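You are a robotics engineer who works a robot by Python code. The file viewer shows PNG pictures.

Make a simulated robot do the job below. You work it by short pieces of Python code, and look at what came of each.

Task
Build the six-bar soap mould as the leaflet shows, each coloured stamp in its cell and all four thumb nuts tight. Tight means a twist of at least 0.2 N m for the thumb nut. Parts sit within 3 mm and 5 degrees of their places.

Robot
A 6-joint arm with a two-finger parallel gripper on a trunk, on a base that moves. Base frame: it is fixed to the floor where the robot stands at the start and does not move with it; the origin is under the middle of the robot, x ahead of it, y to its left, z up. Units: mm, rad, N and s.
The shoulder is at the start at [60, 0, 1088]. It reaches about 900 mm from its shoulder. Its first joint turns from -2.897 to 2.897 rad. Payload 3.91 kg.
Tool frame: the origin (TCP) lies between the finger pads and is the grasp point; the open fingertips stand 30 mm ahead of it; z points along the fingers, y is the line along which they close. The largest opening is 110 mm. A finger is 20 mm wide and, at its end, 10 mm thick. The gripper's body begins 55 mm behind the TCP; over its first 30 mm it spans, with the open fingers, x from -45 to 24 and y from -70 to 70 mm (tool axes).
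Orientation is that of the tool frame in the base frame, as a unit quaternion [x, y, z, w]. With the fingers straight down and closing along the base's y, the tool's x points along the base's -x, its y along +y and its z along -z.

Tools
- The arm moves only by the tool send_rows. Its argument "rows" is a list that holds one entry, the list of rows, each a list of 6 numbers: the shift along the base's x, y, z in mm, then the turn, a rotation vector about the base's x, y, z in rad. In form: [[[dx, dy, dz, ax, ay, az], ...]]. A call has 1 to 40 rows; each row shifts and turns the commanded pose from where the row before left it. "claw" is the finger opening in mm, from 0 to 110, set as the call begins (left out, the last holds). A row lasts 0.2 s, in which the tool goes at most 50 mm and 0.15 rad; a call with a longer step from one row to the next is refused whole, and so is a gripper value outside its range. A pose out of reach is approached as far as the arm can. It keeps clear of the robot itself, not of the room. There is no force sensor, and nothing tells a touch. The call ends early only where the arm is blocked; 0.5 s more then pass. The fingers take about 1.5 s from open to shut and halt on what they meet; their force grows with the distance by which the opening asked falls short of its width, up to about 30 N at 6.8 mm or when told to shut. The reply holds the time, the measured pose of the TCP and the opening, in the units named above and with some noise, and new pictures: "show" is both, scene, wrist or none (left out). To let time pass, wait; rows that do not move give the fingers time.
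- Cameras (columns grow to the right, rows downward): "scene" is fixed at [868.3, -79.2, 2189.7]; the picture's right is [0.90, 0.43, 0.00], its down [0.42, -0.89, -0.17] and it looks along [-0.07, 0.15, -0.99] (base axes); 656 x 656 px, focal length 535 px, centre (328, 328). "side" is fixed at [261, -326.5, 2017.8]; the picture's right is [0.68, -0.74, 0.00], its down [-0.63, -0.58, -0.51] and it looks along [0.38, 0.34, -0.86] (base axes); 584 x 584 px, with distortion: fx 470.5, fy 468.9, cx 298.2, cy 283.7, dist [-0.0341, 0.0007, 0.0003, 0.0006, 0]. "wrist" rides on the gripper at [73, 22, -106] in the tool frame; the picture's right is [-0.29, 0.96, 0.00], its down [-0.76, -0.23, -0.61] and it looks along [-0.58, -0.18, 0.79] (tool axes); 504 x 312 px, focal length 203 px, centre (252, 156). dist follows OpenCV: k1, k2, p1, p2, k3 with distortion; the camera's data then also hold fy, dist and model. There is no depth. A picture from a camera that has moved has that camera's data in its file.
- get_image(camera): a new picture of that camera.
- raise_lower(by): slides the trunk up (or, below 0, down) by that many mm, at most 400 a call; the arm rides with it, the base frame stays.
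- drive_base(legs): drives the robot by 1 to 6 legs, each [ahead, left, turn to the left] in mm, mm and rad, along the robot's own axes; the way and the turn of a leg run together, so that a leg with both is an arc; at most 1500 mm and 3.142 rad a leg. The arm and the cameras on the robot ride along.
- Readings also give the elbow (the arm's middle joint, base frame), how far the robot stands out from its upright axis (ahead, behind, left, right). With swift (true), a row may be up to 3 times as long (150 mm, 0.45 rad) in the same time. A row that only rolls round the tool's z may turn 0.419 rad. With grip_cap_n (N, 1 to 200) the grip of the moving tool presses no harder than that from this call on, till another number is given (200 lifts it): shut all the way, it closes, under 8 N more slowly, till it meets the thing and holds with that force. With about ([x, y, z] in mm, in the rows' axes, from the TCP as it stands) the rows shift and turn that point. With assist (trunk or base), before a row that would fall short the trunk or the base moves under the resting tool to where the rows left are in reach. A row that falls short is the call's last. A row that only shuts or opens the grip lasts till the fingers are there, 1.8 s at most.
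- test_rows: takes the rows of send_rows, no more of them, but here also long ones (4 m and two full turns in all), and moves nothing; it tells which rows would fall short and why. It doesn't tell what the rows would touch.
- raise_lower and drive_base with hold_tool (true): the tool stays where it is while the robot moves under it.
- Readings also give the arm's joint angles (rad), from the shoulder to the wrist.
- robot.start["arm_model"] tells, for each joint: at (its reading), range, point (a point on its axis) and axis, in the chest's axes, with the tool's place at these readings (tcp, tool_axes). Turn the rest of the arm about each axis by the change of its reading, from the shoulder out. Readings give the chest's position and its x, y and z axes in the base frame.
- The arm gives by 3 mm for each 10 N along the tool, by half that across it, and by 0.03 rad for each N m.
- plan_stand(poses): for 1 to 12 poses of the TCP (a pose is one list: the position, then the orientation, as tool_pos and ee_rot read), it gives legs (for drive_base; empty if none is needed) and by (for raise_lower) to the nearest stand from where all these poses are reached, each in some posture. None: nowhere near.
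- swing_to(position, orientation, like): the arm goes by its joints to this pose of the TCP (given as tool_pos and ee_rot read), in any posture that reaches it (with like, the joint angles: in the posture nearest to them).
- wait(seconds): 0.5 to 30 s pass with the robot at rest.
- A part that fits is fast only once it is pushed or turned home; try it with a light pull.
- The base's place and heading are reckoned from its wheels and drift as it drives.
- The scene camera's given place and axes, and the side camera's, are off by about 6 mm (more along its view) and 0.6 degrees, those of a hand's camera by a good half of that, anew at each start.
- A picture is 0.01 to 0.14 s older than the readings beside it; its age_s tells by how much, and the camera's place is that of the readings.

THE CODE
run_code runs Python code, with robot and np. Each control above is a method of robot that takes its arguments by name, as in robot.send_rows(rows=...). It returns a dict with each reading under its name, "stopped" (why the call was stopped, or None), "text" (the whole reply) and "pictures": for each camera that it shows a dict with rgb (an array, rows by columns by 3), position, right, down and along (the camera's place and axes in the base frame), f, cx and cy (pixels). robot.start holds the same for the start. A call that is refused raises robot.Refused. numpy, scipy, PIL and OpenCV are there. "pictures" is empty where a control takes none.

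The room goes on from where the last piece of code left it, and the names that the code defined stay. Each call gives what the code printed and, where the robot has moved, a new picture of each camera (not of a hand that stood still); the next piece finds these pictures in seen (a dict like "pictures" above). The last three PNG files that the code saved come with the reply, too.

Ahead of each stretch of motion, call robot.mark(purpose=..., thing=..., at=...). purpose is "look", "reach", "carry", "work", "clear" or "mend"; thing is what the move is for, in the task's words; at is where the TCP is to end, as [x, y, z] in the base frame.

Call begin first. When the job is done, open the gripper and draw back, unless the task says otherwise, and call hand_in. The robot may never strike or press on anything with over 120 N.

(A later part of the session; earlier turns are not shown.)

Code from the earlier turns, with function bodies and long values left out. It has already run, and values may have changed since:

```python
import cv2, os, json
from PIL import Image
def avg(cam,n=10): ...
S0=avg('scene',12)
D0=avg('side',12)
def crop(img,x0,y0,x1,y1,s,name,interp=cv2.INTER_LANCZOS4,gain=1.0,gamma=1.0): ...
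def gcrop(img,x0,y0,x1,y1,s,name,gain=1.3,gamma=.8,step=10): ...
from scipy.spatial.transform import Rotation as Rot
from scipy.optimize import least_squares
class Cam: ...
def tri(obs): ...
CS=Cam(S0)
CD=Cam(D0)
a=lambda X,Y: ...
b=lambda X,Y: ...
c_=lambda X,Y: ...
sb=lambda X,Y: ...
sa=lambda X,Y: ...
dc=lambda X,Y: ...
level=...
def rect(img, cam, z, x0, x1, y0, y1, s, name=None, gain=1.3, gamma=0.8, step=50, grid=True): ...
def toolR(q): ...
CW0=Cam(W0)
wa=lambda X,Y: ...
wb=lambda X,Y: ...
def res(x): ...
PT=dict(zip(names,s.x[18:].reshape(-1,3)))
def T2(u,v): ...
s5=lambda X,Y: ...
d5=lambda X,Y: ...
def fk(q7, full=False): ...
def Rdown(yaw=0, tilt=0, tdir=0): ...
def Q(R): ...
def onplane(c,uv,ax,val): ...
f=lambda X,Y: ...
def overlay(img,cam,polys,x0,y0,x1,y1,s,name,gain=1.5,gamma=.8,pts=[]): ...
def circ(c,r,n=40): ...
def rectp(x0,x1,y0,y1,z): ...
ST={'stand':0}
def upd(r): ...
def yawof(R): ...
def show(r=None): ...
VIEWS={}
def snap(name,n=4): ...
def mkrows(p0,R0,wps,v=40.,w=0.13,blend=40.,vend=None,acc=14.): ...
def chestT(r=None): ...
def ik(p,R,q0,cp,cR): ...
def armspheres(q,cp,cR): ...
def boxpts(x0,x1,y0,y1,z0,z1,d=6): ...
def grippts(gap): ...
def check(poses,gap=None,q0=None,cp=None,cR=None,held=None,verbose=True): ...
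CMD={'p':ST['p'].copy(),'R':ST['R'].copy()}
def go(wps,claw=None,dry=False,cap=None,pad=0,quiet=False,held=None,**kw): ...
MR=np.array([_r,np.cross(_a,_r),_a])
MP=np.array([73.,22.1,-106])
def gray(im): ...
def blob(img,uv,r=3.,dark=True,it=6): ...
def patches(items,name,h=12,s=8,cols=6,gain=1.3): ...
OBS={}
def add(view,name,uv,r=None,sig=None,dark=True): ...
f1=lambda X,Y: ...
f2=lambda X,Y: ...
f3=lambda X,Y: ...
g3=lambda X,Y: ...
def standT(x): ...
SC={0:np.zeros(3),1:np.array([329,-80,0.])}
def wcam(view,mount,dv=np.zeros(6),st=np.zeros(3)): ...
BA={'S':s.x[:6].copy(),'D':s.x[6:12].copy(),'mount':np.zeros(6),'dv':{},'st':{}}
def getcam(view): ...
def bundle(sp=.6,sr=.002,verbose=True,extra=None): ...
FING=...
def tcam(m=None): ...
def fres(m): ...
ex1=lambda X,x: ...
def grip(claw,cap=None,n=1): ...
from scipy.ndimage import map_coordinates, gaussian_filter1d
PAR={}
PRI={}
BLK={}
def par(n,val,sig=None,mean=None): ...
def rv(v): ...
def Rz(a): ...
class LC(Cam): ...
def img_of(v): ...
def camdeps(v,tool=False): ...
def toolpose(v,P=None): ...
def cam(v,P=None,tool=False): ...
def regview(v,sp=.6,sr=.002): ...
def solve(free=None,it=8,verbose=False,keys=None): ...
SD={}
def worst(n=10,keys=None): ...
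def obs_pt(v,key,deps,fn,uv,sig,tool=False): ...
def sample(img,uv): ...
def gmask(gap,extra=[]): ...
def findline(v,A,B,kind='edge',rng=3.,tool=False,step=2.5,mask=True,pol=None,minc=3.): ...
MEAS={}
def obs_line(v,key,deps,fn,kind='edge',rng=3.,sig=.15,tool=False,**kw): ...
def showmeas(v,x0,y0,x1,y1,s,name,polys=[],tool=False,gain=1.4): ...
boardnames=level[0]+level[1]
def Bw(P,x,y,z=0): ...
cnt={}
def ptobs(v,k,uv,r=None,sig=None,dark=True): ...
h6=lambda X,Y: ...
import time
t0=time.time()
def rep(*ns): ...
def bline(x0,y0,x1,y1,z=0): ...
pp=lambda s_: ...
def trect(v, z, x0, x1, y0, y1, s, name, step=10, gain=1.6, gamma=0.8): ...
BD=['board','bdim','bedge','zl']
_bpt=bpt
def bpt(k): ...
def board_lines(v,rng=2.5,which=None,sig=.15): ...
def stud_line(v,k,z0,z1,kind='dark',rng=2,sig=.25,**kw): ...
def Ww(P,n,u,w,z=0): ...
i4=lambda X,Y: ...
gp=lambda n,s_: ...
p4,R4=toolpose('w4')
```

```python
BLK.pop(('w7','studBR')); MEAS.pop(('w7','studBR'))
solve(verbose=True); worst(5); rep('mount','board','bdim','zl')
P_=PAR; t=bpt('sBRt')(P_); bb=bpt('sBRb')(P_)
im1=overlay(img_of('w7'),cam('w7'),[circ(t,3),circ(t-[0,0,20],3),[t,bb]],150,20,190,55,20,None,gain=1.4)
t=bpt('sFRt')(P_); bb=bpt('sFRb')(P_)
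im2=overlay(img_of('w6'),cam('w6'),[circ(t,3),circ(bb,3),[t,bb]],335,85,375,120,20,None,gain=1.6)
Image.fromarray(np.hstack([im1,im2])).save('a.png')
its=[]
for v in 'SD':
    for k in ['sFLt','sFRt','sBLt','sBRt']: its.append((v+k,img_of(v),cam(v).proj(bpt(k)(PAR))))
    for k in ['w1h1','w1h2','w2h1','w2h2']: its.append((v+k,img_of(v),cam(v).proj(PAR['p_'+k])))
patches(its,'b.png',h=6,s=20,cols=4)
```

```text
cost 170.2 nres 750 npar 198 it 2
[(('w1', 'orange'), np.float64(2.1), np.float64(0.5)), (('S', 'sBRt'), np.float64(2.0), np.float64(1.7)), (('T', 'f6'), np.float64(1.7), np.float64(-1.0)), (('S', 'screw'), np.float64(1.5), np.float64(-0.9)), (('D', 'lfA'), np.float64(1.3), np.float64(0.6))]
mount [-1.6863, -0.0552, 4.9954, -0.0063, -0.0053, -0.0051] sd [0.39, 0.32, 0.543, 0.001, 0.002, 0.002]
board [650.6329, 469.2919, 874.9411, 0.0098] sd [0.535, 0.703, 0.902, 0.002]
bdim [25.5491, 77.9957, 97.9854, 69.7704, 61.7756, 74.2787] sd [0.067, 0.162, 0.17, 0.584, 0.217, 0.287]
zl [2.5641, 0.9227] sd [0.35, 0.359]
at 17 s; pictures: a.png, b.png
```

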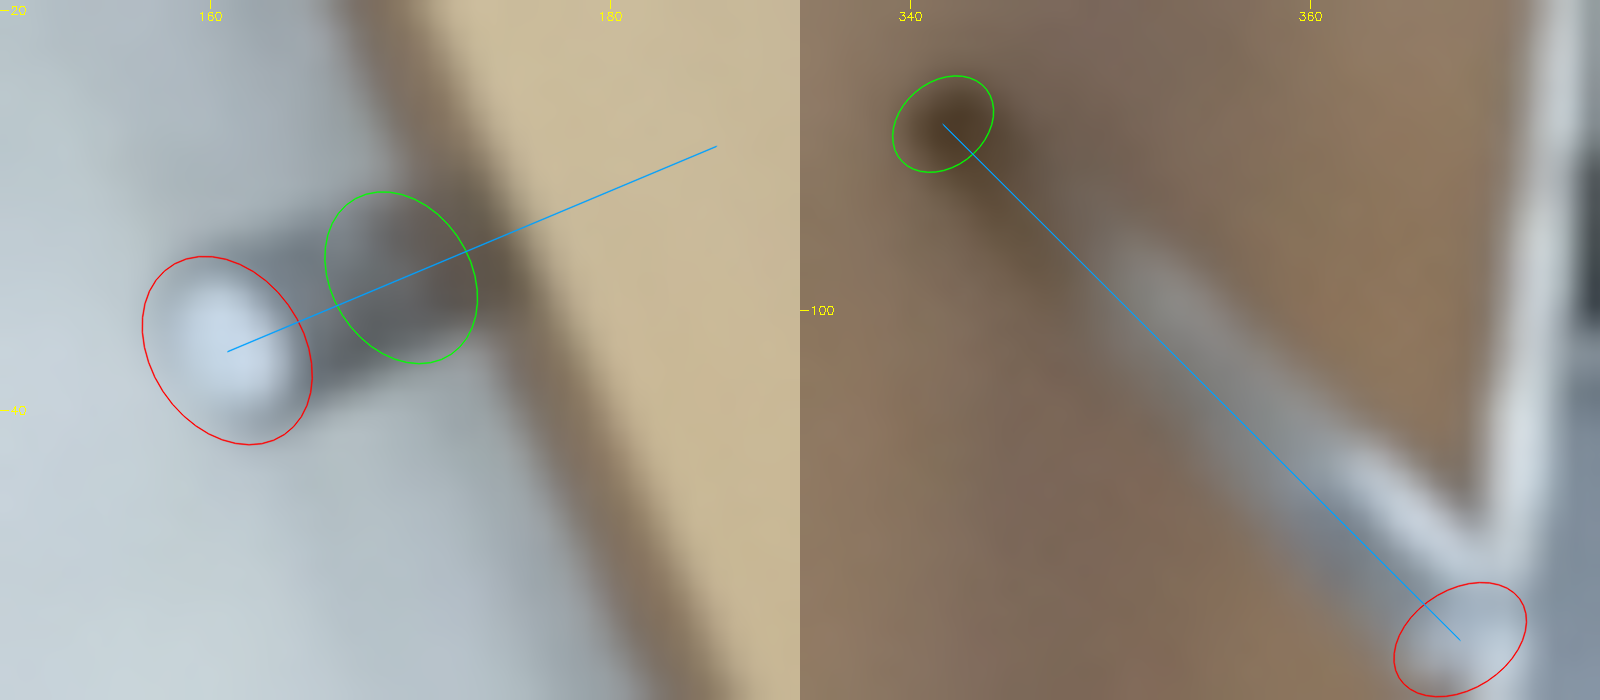

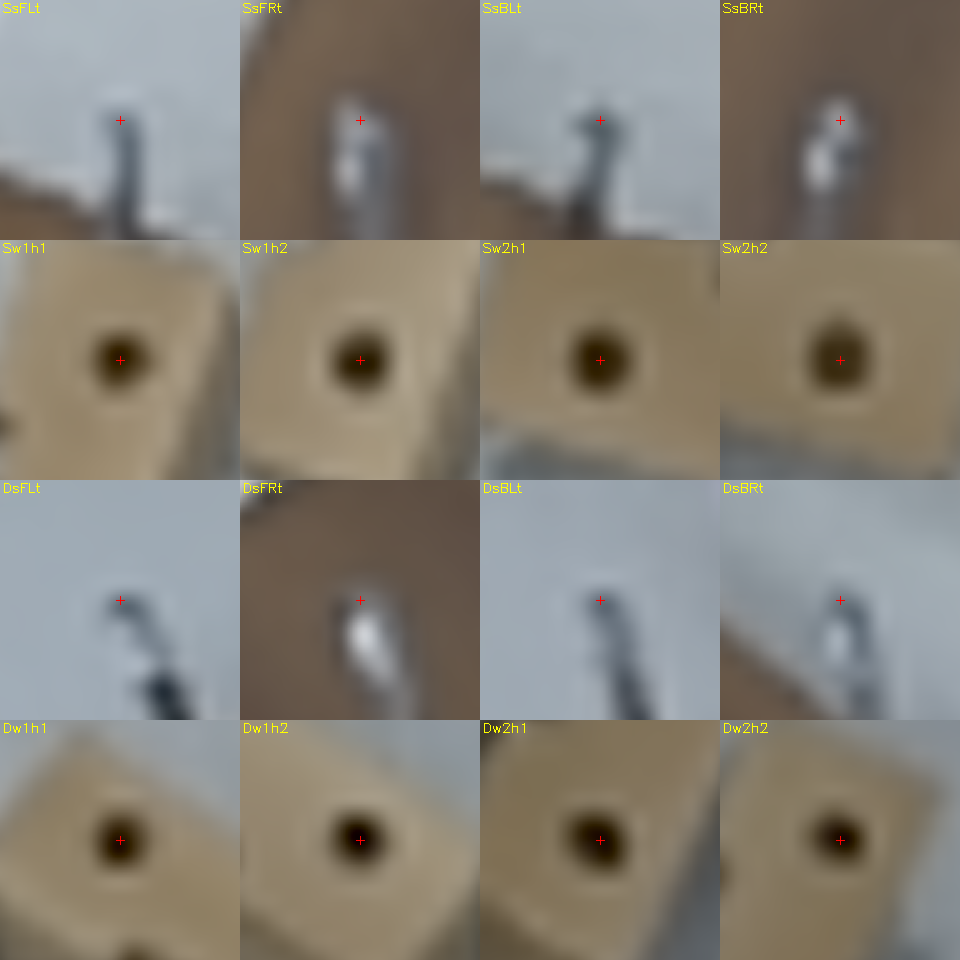

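```python
PRI['bdim']=(np.array([25.5,78,98,70,62,74.25]),np.array([.05,.05,.05,.5,.2,.3]))
PRI['wdim']=(np.array([10,16,40,114,3.5,73.5]),np.array([.2,.2,2,3,1,2]))
FLIP=np.diag([-1.,1,-1])
def Hw(P,n,x,y,z,R0=FLIP): h=P[n]; return h[:3]+rv(h[3:])@R0@np.array([x,y,z],float)
solve(verbose=True)
p4,R4=toolpose('w4'); h0=R4.T@(PAR['wall1'][:3]-p4); print(h0)
par('h1',[h0[0],-3,h0[2],0,0,0],[.7,1,.6,.004,.004,.01])
def wall_in_hand(v,n,R0=FLIP,mask='mask2'):
    a_=obs_line(v,'ho',[n,'wdim'],lambda P:(Hw(P,n,-80,-P['wdim'][0],0,R0),Hw(P,n,-25,-P['wdim'][0],0,R0)),rng=3,sig=.2,tool=True,mask=False)
    b_=obs_line(v,'ho2',[n,'wdim'],lambda P:(Hw(P,n,14,-P['wdim'][0],0,R0),Hw(P,n,37,-P['wdim'][0],0,R0)),rng=3,sig=.2,tool=True,mask=False)
    return a_,b_
print(wall_in_hand('w5','h1'),wall_in_hand('w6','h1'))
uvg=cam('w5',tool=True)  # groove sides
for v in('w5','w6'):
  for s_ in(1,-1):
    print(obs_line(v,'hg%d'%s_,['h1','wdim'],(lambda s_:lambda P:(Hw(P,'h1',-25.5+s_*P['wdim'][4],12.3,0),Hw(P,'h1',-25.5+s_*P['wdim'][4],14.8,0)))(s_),rng=3,sig=.3,tool=True,mask=False,step=1,minc=1))
BLK['hc','h1']=(['h1','wdim'],lambda P:np.array([Hw(P,'h1',0,(P['wdim'][1]-P['wdim'][0])/2,-10)[1]/.3]))
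solve(verbose=True); worst(6); rep('mount','board','h1','wdim','zl')
showmeas('w6',150,0,310,200,6,'a.png',tool=True,polys=[[Hw(PAR,'h1',-80,-10,0),Hw(PAR,'h1',40,-10,0)],[Hw(PAR,'h1',-80,16,0),Hw(PAR,'h1',40,16,0)],[Hw(PAR,'h1',-80,16,-40),Hw(PAR,'h1',40,16,-40)]])
def tool_for(n,pw,Rw,R0=FLIP):
    h=PAR[n]; Rh=rv(h[3:])@R0; Rt=Rw@Rh.T; return pw-Rt@h[:3],Rt
by=PAR['board'][3]
tp,tR=tool_for('h1',Bw(PAR,78,0,70+40+5),Rz(by+np.pi/2)); print(tp,yawof(tR),tR[:,2])
```

```text
cost 170.3 nres 750 npar 198 it 1
[ 1.14 -1.38  6.52]
(45, 9) (49, 2)
4
4
4
4
cost 218.7 nres 872 npar 204 it 2
[(('w6', 'hg-1'), np.float64(4.0), np.float64(2.0)), (('w1', 'orange'), np.float64(2.1), np.float64(0.5)), (('S', 'sBRt'), np.float64(2.0), np.float64(1.7)), (('T', 'f6'), np.float64(1.7), np.float64(-1.0)), (('S', 'screw'), np.float64(1.5), np.float64(-0.9)), (('w2', 'sFLt'), np.float64(1.4), np.float64(1.3))]
mount [-1.7508, -0.0019, 5.021, -0.0061, -0.0051, -0.0049] sd [0.372, 0.299, 0.516, 0.001, 0.001, 0.002]
board [650.7289, 469.3168, 874.8147, 0.0097] sd [0.523, 0.496, 0.776, 0.002]
h1 [1.309, -2.9339, 6.5597, 0.0001, 0.0001, -0.0045] sd [0.296, 0.239, 0.51, 0.004, 0.004, 0.002]
wdim [10.1124, 15.9484, 40.0, 114.0, 3.3859, 73.5] sd [0.136, 0.142, 2.0, 3.0, 0.057, 2.0]
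zl [2.6082, 0.9639] sd [0.316, 0.336]
[725.79 471.37 996.37] 90.29606908995214 [-0.  0. -1.]
at 17 s; pictures: a.png
```

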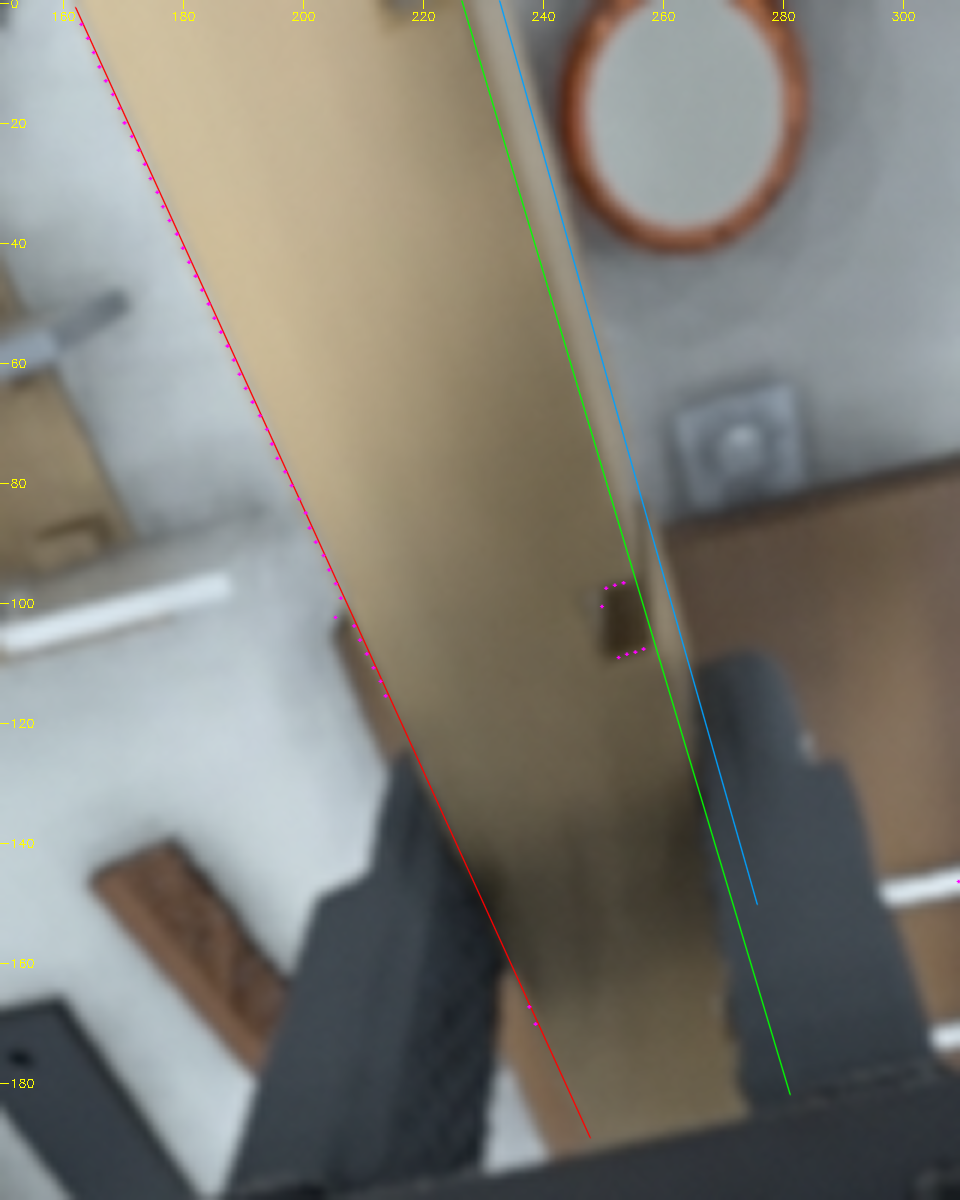

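```python
go([(tp,Rdown(yawof(tR)))],v=25)
def look(name,gap=None,occl=[]):
    v=snap(name); regview(name); g=ST['gap'] if gap is None else gap
    v['mask']=gmask(g,occl); v['mask2']=gmask(g); return v
def fixsnap(name,k):
    p=avg({'S':'scene','D':'side'}[k],4); VIEWS[name]=dict(img=p['rgb'],fixed=k); return p['rgb']
look('w8',occl=[boxpts(-116,100,-14.5,14.5,4,48,300)])
def offset(v,n,pw,Rw,R0=FLIP):
    pt,Rt=toolpose(v); h=PAR[n]; pc=pt+Rt@h[:3]; Rc=Rt@rv(h[3:])@R0
    d=pw-pc; w=Rot.from_matrix(Rw@Rc.T).as_rotvec(); print('to go',d,'rot',np.round(w,4).tolist()); return d,w
W_=['cx1','cx2','cx3','cx4','cy1','cy2','cy3','lab','labL','labR','eL']
print(board_lines('w8',3.5,W_)); solve(free=['dv_w8']); print(board_lines('w8',2,W_),stud_line('w8','FL',18,45)); wall_in_hand('w8','h1'); solve(verbose=True); worst(5,keys=lambda k:k[0]=='w8'); rep('dv_w8','board','mount','h1')
d,w=offset('w8','h1',Bw(PAR,78,0,115),Rz(PAR['board'][3]+np.pi/2))
showmeas('w8',140,0,460,220,4.5,'a.png')
im=fixsnap('S8','S'); pt,Rt=toolpose('w8'); hh=pt+Rt@Hw(PAR,'h1',-98,0,0); uv=cam('S').proj(hh); ub=blob(im,uv,2); print('scene: near hole',cam('S').onz(ub,hh[2]),'model',hh,'stud',bpt('sBRt')(PAR))
patches([('hole',im,uv,ub)],'b.png',h=20,s=12,cols=1)
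```

```text
t 18.3 pos [726.4, 470.4, 995.6] yaw 90.32 z-axis [0.0042, -0.0014, -1.0] gap 26.3 stopped None q [-1.021, 1.119, 0.0, 0.576, -0.002, 1.443, -0.559] base [328.8, -79.8, -0.007] chest z 1088.5
  err [ 0.61 -0.97 -0.77] [-0.0014, -0.0042, 0.0005]
{'cx1': 20, 'cx2': 18, 'cx3': 23, 'cx4': 21, 'cy1': 10, 'cy2': 14, 'cy3': 11, 'lab': 29, 'labL': 5, 'labR': 0, 'eL': 34}
{'cx1': 20, 'cx2': 17, 'cx3': 23, 'cx4': 21, 'cy1': 10, 'cy2': 14, 'cy3': 11, 'lab': 29, 'labL': 5, 'labR': 0, 'eL': 39} 6
cost 284.6 nres 1125 npar 210 it 1
[(('w8', 'cy1'), np.float64(1.9), np.float64(0.6)), (('w8', 'studFL'), np.float64(1.1), np.float64(0.7)), (('w8', 'cx3'), np.float64(0.8), np.float64(0.0)), (('w8', 'cx4'), np.float64(0.8), np.float64(0.1)), (('w8', 'ho2'), np.float64(0.6), np.float64(-0.5))]
dv_w8 [0.2387, -0.1421, -0.1665, -0.0007, -0.0018, -0.0006] sd [0.394, 0.361, 0.421, 0.002, 0.002, 0.001]
board [650.5985, 469.3422, 874.8635, 0.0102] sd [0.429, 0.45, 0.731, 0.001]
mount [-1.7345, 0.0591, 5.0037, -0.0056, -0.0051, -0.0051] sd [0.364, 0.29, 0.515, 0.001, 0.001, 0.001]
h1 [1.2851, -2.9003, 6.6027, 0.0002, 0.0001, -0.0055] sd [0.295, 0.238, 0.51, 0.004, 0.004, 0.002]
to go [-0.62  0.49  1.31] rot [0.0003, 0.005, 0.0002]
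scene: near hole [730.76 371.74 988.59] model [730.2  371.66 988.59] stud [729.58 372.13 944.77]
at 18 s; pictures: scene, wrist, side, a.png, b.png
```

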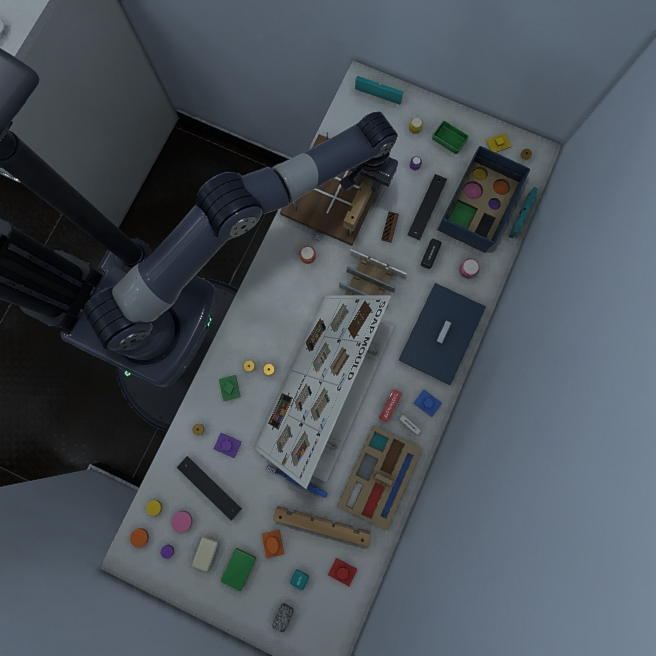

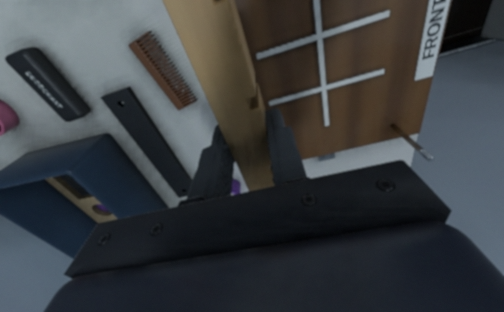

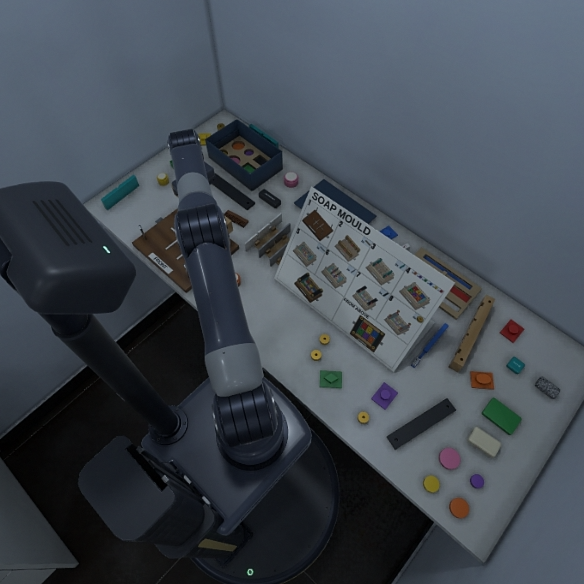

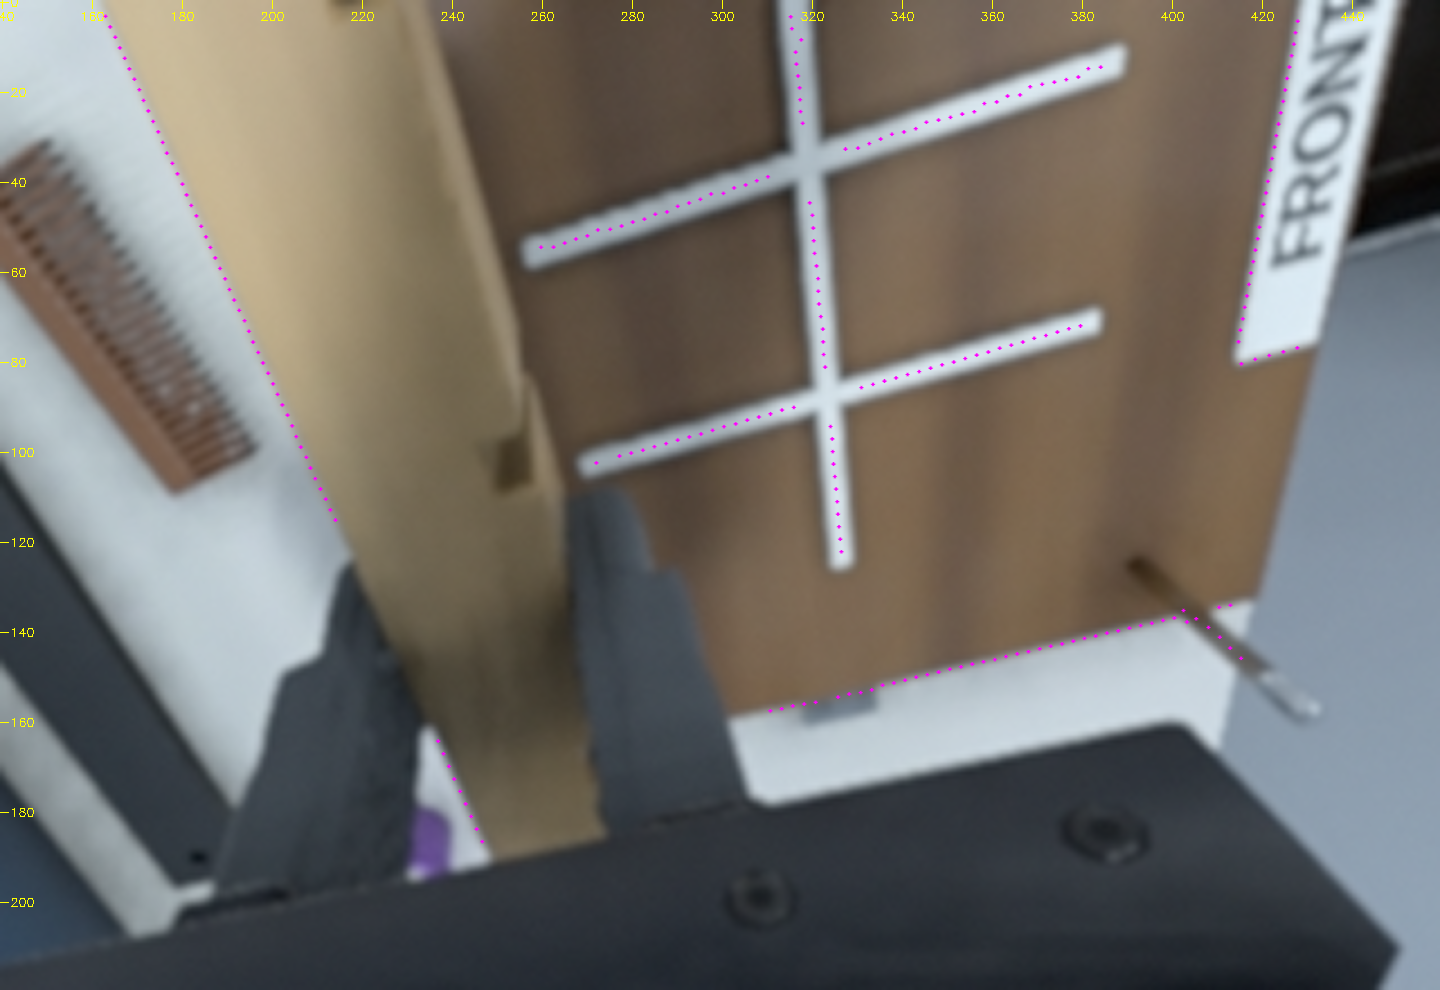

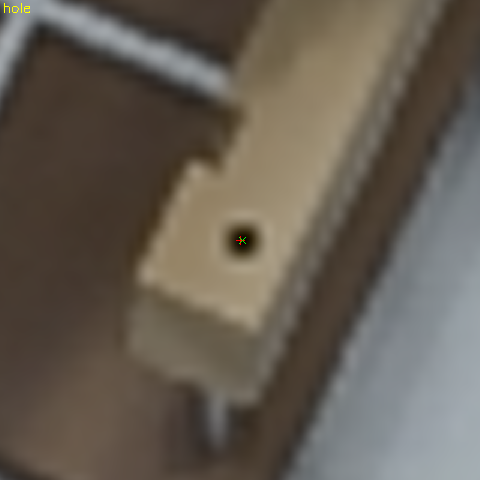

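```python
def rel(d,w=(0,0,0)): return (CMD['p']+np.array(d,float),rv(w)@CMD['R'])
go([rel([-.9,.5,-1]),rel([-.9,.5,-15])],v=5,blend=1,vend=4)
look('w9',occl=[boxpts(-116,100,-14.5,14.5,4,48,300)])
def relocal(v,which=W_):
    board_lines(v,3.5,which); solve(free=['dv_'+v]); n=board_lines(v,2,which); solve(free=['dv_'+v]); return n
relocal('w9'); d,w=offset('w9','h1',Bw(PAR,78,0,101),Rz(PAR['board'][3]+np.pi/2))
Image.fromarray(np.hstack([trect(v,6.6,-50,85,-25,25,6,None) for v in('w8','w9')])).save('a.png')
```

```text
t 19.2 pos [725.2, 471.8, 981.7] yaw 90.32 z-axis [0.0043, -0.0042, -1.0] gap 26.3 stopped None q [-1.026, 1.133, 0.0, 0.592, -0.005, 1.415, -0.553] base [328.8, -79.9, -0.007] chest z 1088.5
  err [ 0.31 -0.07  0.33] [-0.0042, -0.0043, 0.0005]
to go [ 0.75 -0.44  1.19] rot [0.0017, 0.0066, 0.0012]
at 19 s; pictures: scene, wrist, side, a.png
```

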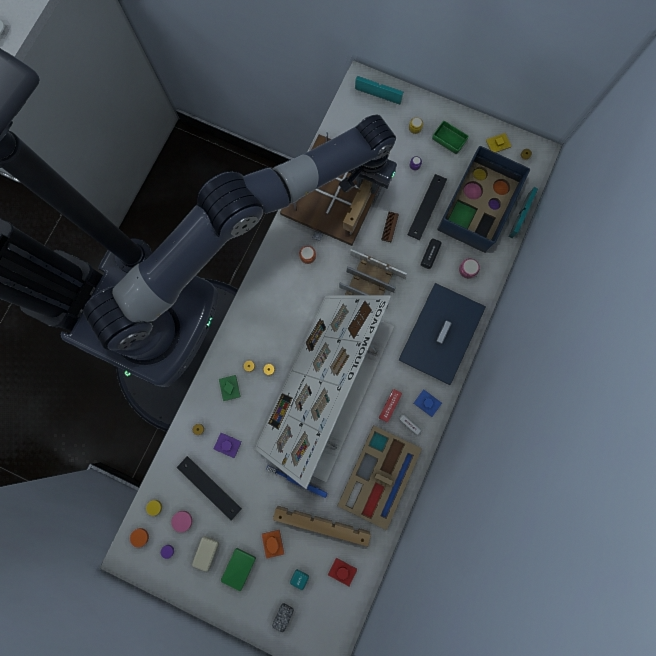

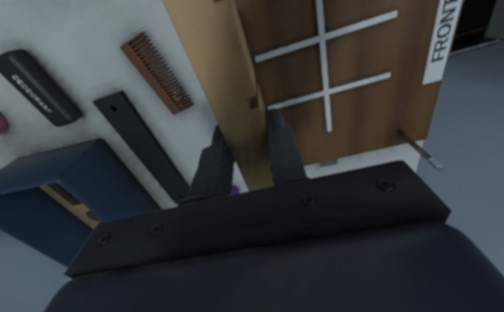

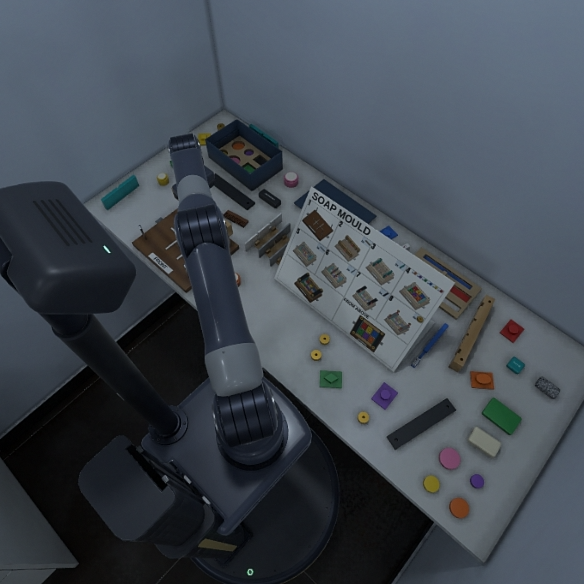

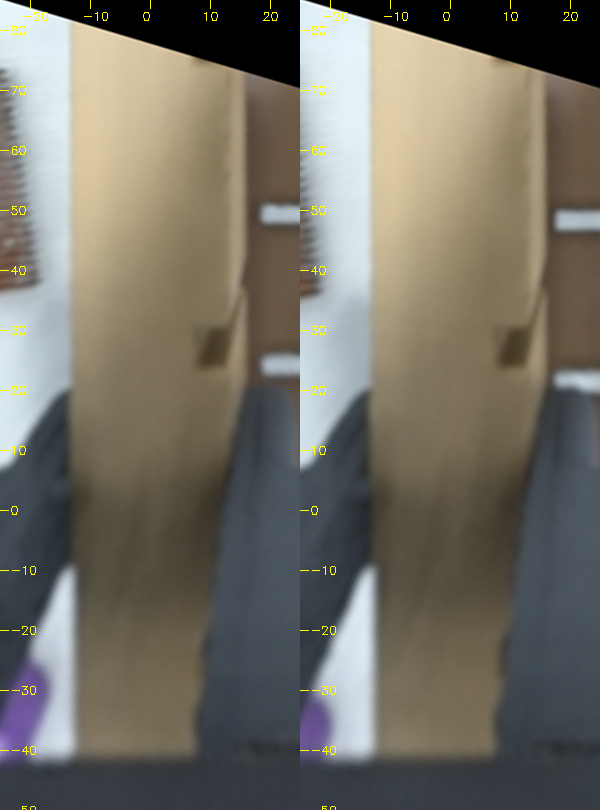

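```python
go([rel([.4,-.2,-10],(0,.003,0)),rel([.4,-.2,-60.3],(0,.003,0))],v=14,vend=4)
look('w10',occl=[boxpts(-116,100,-14.5,14.5,4,48,300)])
print(relocal('w10',['cx1','cx2','cy2','cy3','lab','labL','eL'])); d,w=offset('w10','h1',Bw(PAR,78,0,40),Rz(PAR['board'][3]+np.pi/2))
Image.fromarray(np.hstack([trect(v,6.6,-50,85,-25,45,6,None) for v in('w8','w10')])).save('a.png')
```

```text
t 20.7 pos [724.2, 471.7, 926.7] yaw 90.32 z-axis [-0.0042, 0.0014, -1.0] gap 26.3 stopped None q [-1.023, 1.203, 0.0, 0.628, 0.005, 1.311, -0.56] base [328.8, -79.8, -0.007] chest z 1087.7
  err [-1.09  0.03  5.63] [0.0014, 0.0012, 0.0005]
{'cx1': 27, 'cx2': 14, 'cy2': 15, 'cy3': 13, 'lab': 35, 'labL': 7, 'eL': 10}
to go [ 1.31 -0.53 -3.26] rot [-0.0029, -0.0002, 0.0046]
at 21 s; pictures: scene, wrist, side, a.png
```

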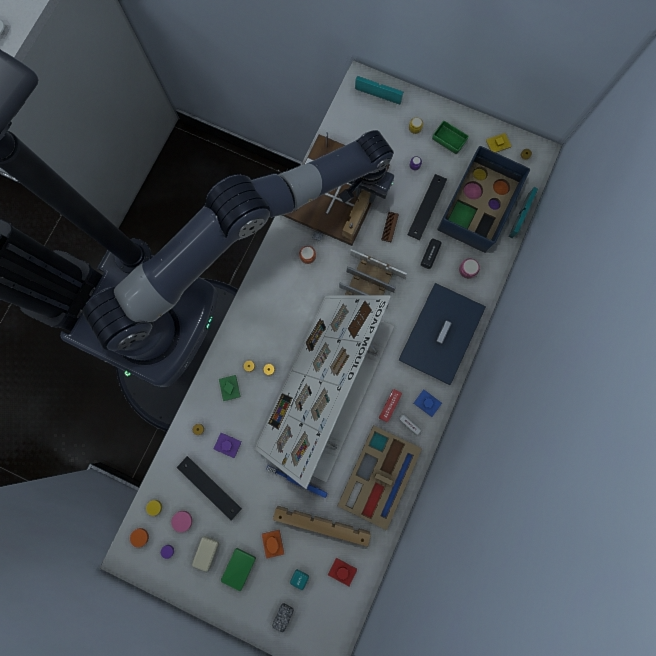

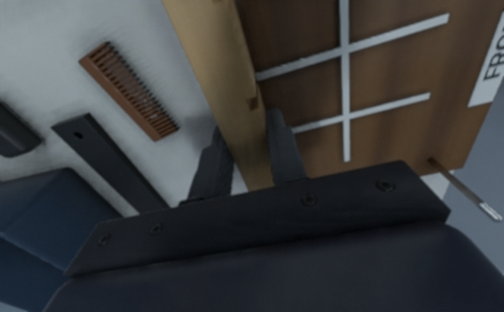

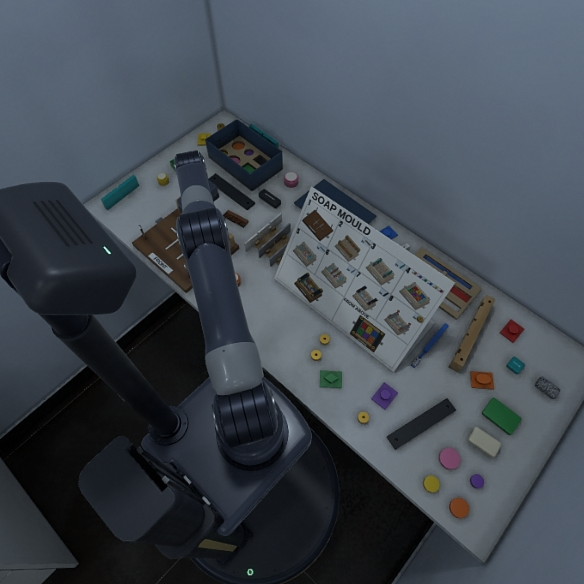

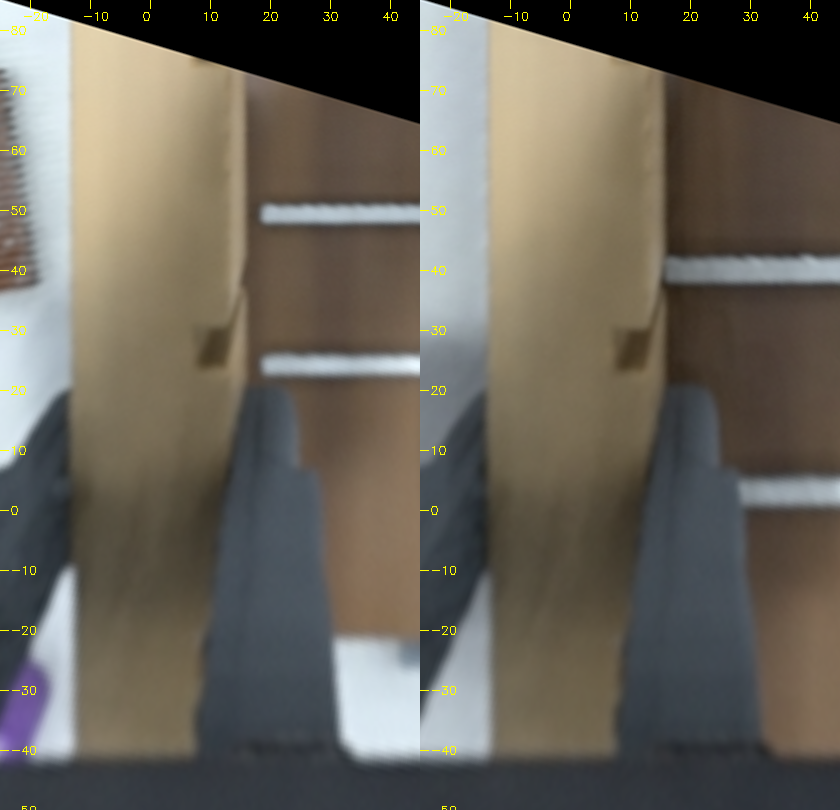

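```python
robot.mark(purpose='mend',thing='side wall',at=[726.5,471.5,921])
go([rel([.3,0,6]),rel([1.5,-.3,6]),rel([1.5,-.3,0])],v=4,blend=.5,vend=3)
look('w11',occl=[boxpts(-116,100,-14.5,14.5,4,48,300)])
print(relocal('w11',['cx1','cx2','cy2','cy3','lab','labL','eL'])); d,w=offset('w11','h1',Bw(PAR,78,0,40),Rz(PAR['board'][3]+np.pi/2))
```

```text
t 21.7 pos [724.3, 471.7, 926.7] yaw 90.40 z-axis [-0.0057, 0.0028, -1.0] gap 26.3 stopped None q [-1.021, 1.206, 0.0, 0.623, 0.007, 1.314, -0.562] base [328.8, -79.8, -0.007] chest z 1087.7
  err [-2.49  0.33  5.63] [0.0028, 0.0027, 0.0019]
{'cx1': 27, 'cx2': 14, 'cy2': 15, 'cy3': 13, 'lab': 36, 'labL': 7, 'eL': 11}
to go [ 0.88 -0.53 -3.35] rot [-0.003, -0.0029, 0.0032]
at 22 s; pictures: scene, wrist, side
```

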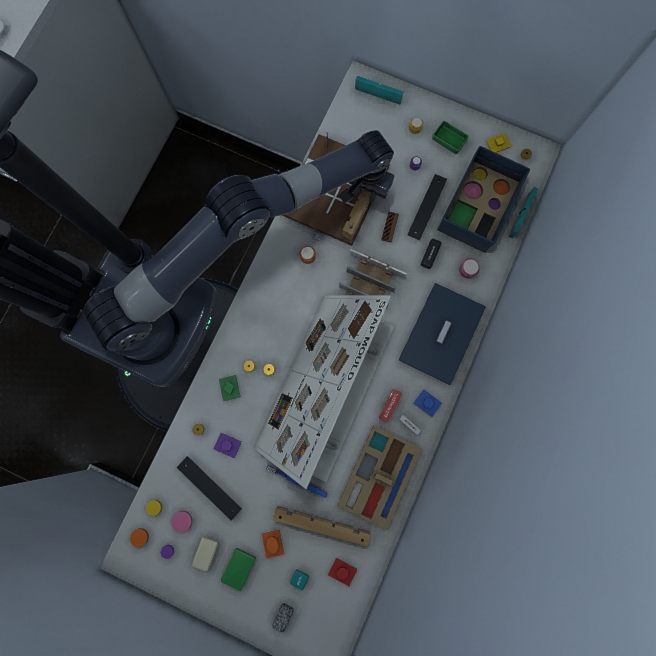

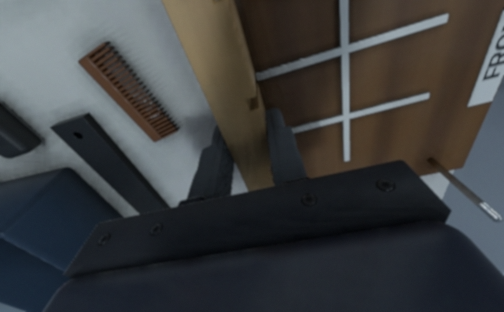

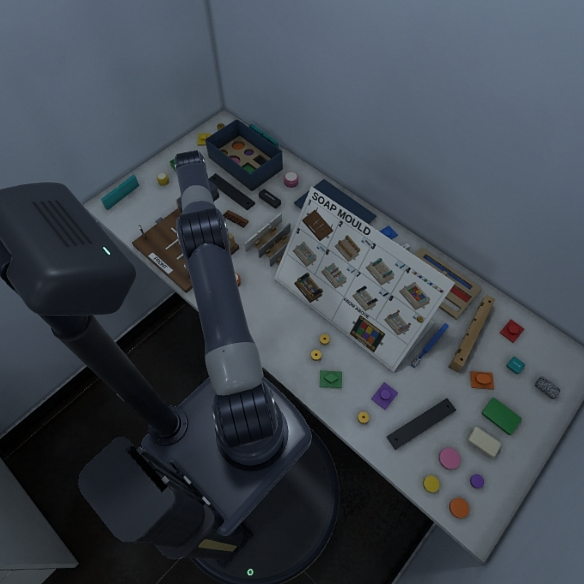

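```python
def zdepth(v,uv,X):
    c=cam(v); s_=least_squares(lambda z:c.proj([X[0],X[1],z[0]])-np.array(uv),[X[2]]); return s_.x[0],s_.fun
print('board bottom',zdepth('w6',h6(1176,146),bpt('bFR')(PAR)),zdepth('w6',h6(1216,168),bpt('bFR')(PAR)))
print('D',zdepth('D',b(430,755),bpt('bFR')(PAR)),zdepth('D',b(799,440),bpt('bBR')(PAR)),'S',zdepth('S',a(540,843),bpt('bBR')(PAR)))
X=cam('w2').onz(np.array(f2(645,575)),PAR['wall1'][2]); print('wall1 corner',X,zdepth('w2',f2(628,517),X))
rep('p_screw','p_n1','p_b1h1','p_ylid','p_green','p_tcorner','wall1','board','bedge')
for v in('w4','w5','w9','w10','w11'): print(v,VIEWS[v]['tp'],toolpose(v)[0],PAR['dv_'+v][:3])
polys=lambda th:[[Bw(PAR,PAR['bedge'][0],-PAR['bedge'][2],-t),Bw(PAR,PAR['bedge'][1],-PAR['bedge'][2],-t)] for t in th]
overlay(img_of('w6'),cam('w6'),polys([0,12,16]),255,45,385,100,10,'a.png')
im=fixsnap('S11','S')
box=lambda z:[Bw(PAR,62,-114,z),Bw(PAR,88,-114,z),Bw(PAR,88,114,z),Bw(PAR,62,114,z),Bw(PAR,62,-114,z)]
overlay(im,cam('S'),[box(0),box(40),box(43)],330,195,375,250,18,'b.png')
pt,Rt=toolpose('w11'); uv=cam('S').proj(Bw(PAR,78,-98,42)); ub=blob(im,uv,2); print(zdepth('S',ub,Bw(PAR,78,-98,42)))
overlay(img_of('w11'),cam('w11'),[box(0),box(3),box(40)],215,0,295,120,10,'c.png',gain=2.2)
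```

```text
board bottom (np.float64(859.6589199049512), array([-0.47,  0.9 ])) (np.float64(874.1997854209478), array([-0.41,  0.79]))
D (np.float64(857.8161034253885), array([ 0.1 , -0.04])) (np.float64(861.8329113298646), array([-0.21,  0.04])) S (np.float64(860.1217088735729), array([-0.08, -0.01]))
wall1 corner [621.91 -10.56 902.05] (np.float64(863.7837040097588), array([ 0.44, -0.1 ]))
p_screw [651.6614, 334.7742, 861.2731] sd [0.524, 0.747, 1.395]
p_n1 [645.0397, -46.0171, 871.3964] sd [0.482, 0.427, 0.795]
p_b1h1 [614.1833, -326.8079, 867.1747] sd [0.778, 0.615, 0.893]
p_ylid [590.2097, -445.9485, 865.4176] sd [0.893, 0.685, 1.056]
p_green [623.2989, -115.385, 872.4901] sd [0.625, 0.533, 1.107]
p_tcorner [523.2353, 834.3408, 861.0218] sd [0.943, 1.689, 1.863]
wall1 [624.7639, 103.7672, 902.0538, 1.6885] sd [0.36, 0.409, 0.69, 0.002]
board [650.5985, 469.3422, 874.8635, 0.0102] sd [0.429, 0.45, 0.731, 0.001]
bedge [-112.3101, 93.0631, 120.5457] sd [0.459, 1.129, 0.331]
w4 [622.9 102.9 907.8] [623.27 104.71 908.56] [-0.68  0.05 -0.07]
w5 [622.9 103.1 908.1] [623.9  104.8  908.81] [0. 0. 0.]
w9 [725.2 471.8 981.7] [724.89 471.86 981.26] [ 0.17 -0.35  0.07]
w10 [724.2 471.7 926.7] [724.39 471.93 924.73] [-0.71 -0.16 -1.26]
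w11 [724.3 471.7 926.7] [724.83 471.93 924.83] [-0.39 -0.16 -1.13]
(np.float64(921.5171390793915), array([-0.11, -0.01]))
at 22 s; pictures: a.png, b.png, c.png
```

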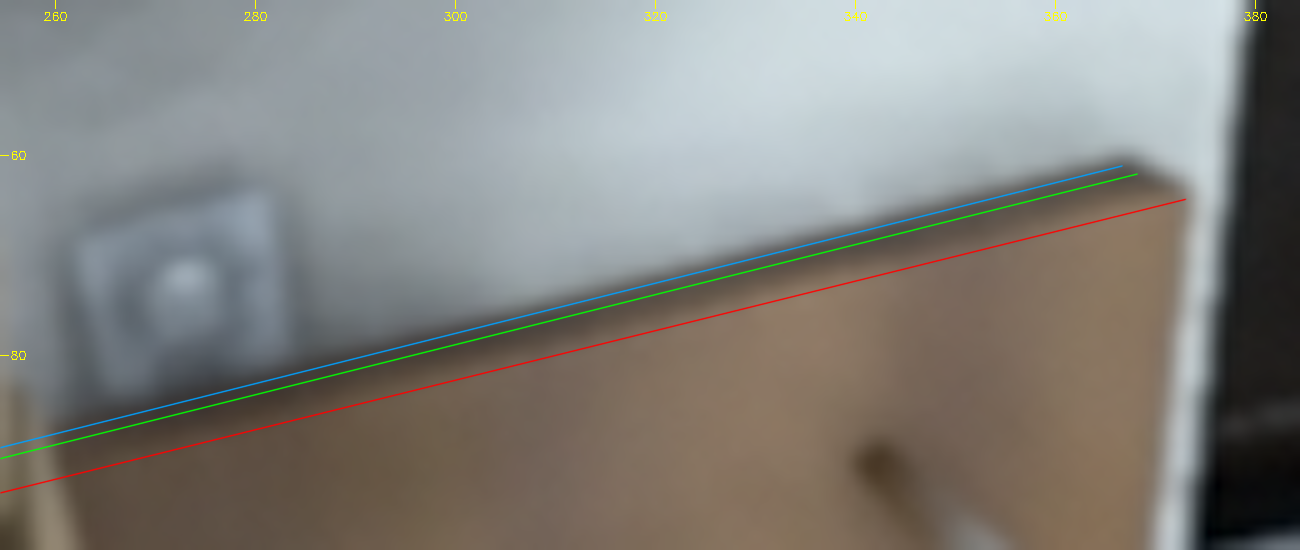

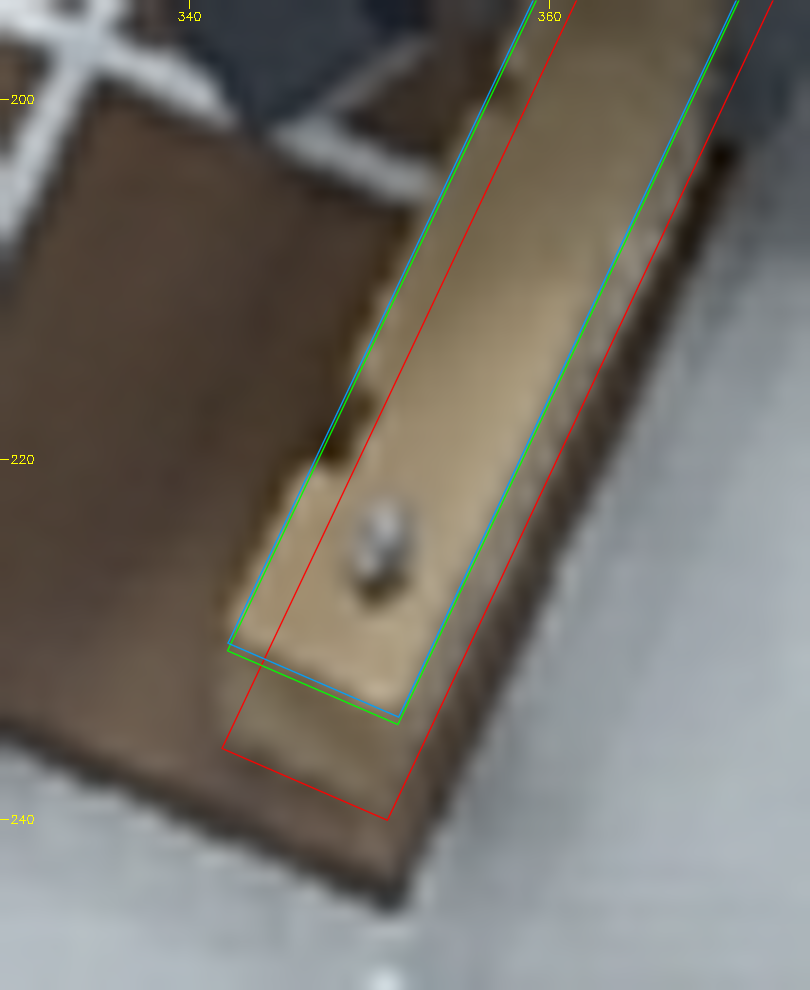

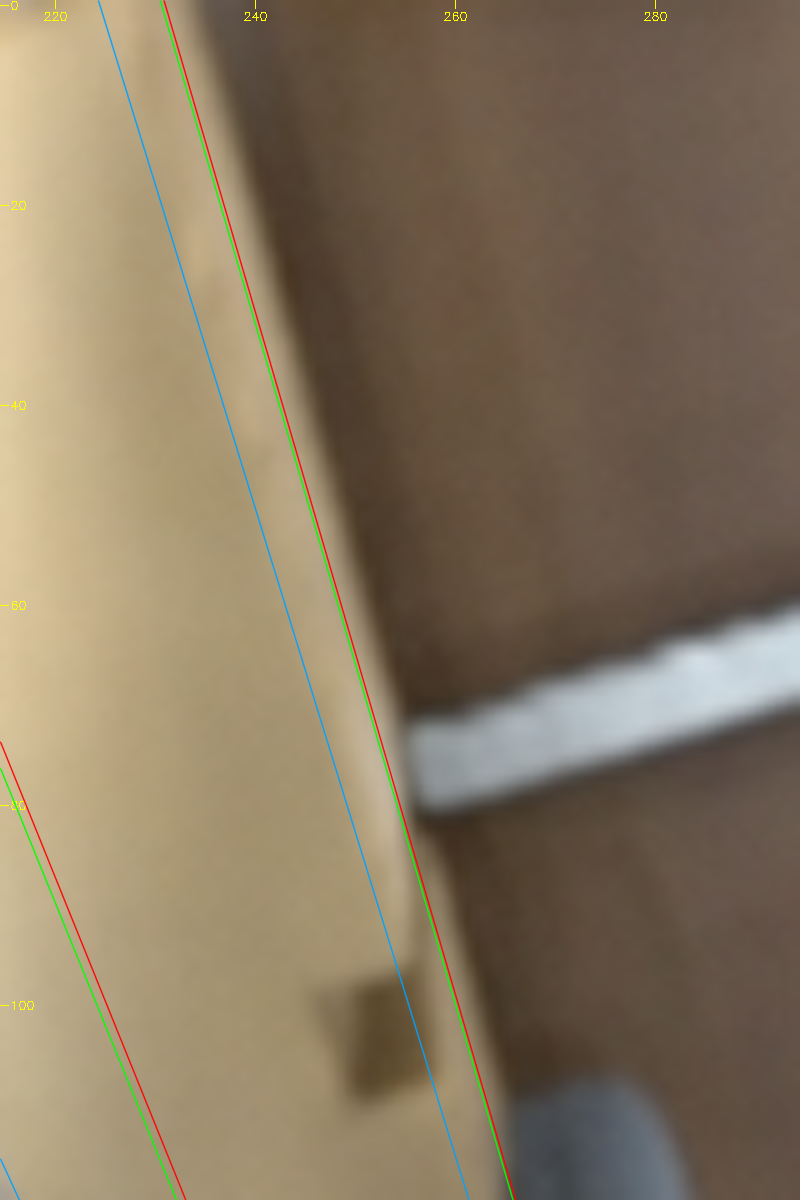

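```python
robot.mark(purpose='clear',thing='side wall',at=[715,455,1010])
CMDp=CMD['p'].copy()
r=upd(robot.send_rows(rows=[[[-1,0,2.5,0,0,0],[0,0,2,0,0,0],[0]*6]],claw=52)); CMD['p']=CMD['p']+[-1,0,4.5]; show()
look('w12')
go([([725,471,985],Rdown(90.3)),([705,420,1020],Rdown(85))])
look('w13')
gcrop(img_of('w12'),100,0,504,220,3.5,'a.png',step=20);gcrop(img_of('w13'),100,0,504,220,3.5,'b.png',step=20);
```

```text
t 23.0 pos [724.5, 471.5, 926.8] yaw 90.40 z-axis [-0.0057, -0.0, -1.0] gap 52.4 stopped None q [-1.021, 1.199, 0.0, 0.632, 0.007, 1.312, -0.562] base [328.8, -79.8, -0.007] chest z 1088.1
t 24.6 pos [705.3, 419.9, 1020.6] yaw 85.06 z-axis [-0.0029, -0.0027, -1.0] gap 52.4 stopped None q [-1.007, 0.916, 0.0, 0.888, 0.002, 1.339, -0.478] base [328.8, -79.8, -0.007] chest z 1088.1
  err [ 0.3 -0.1  0.6] [-0.0027, 0.0029, 0.001]
at 25 s; pictures: scene, wrist, side, a.png, b.png
```

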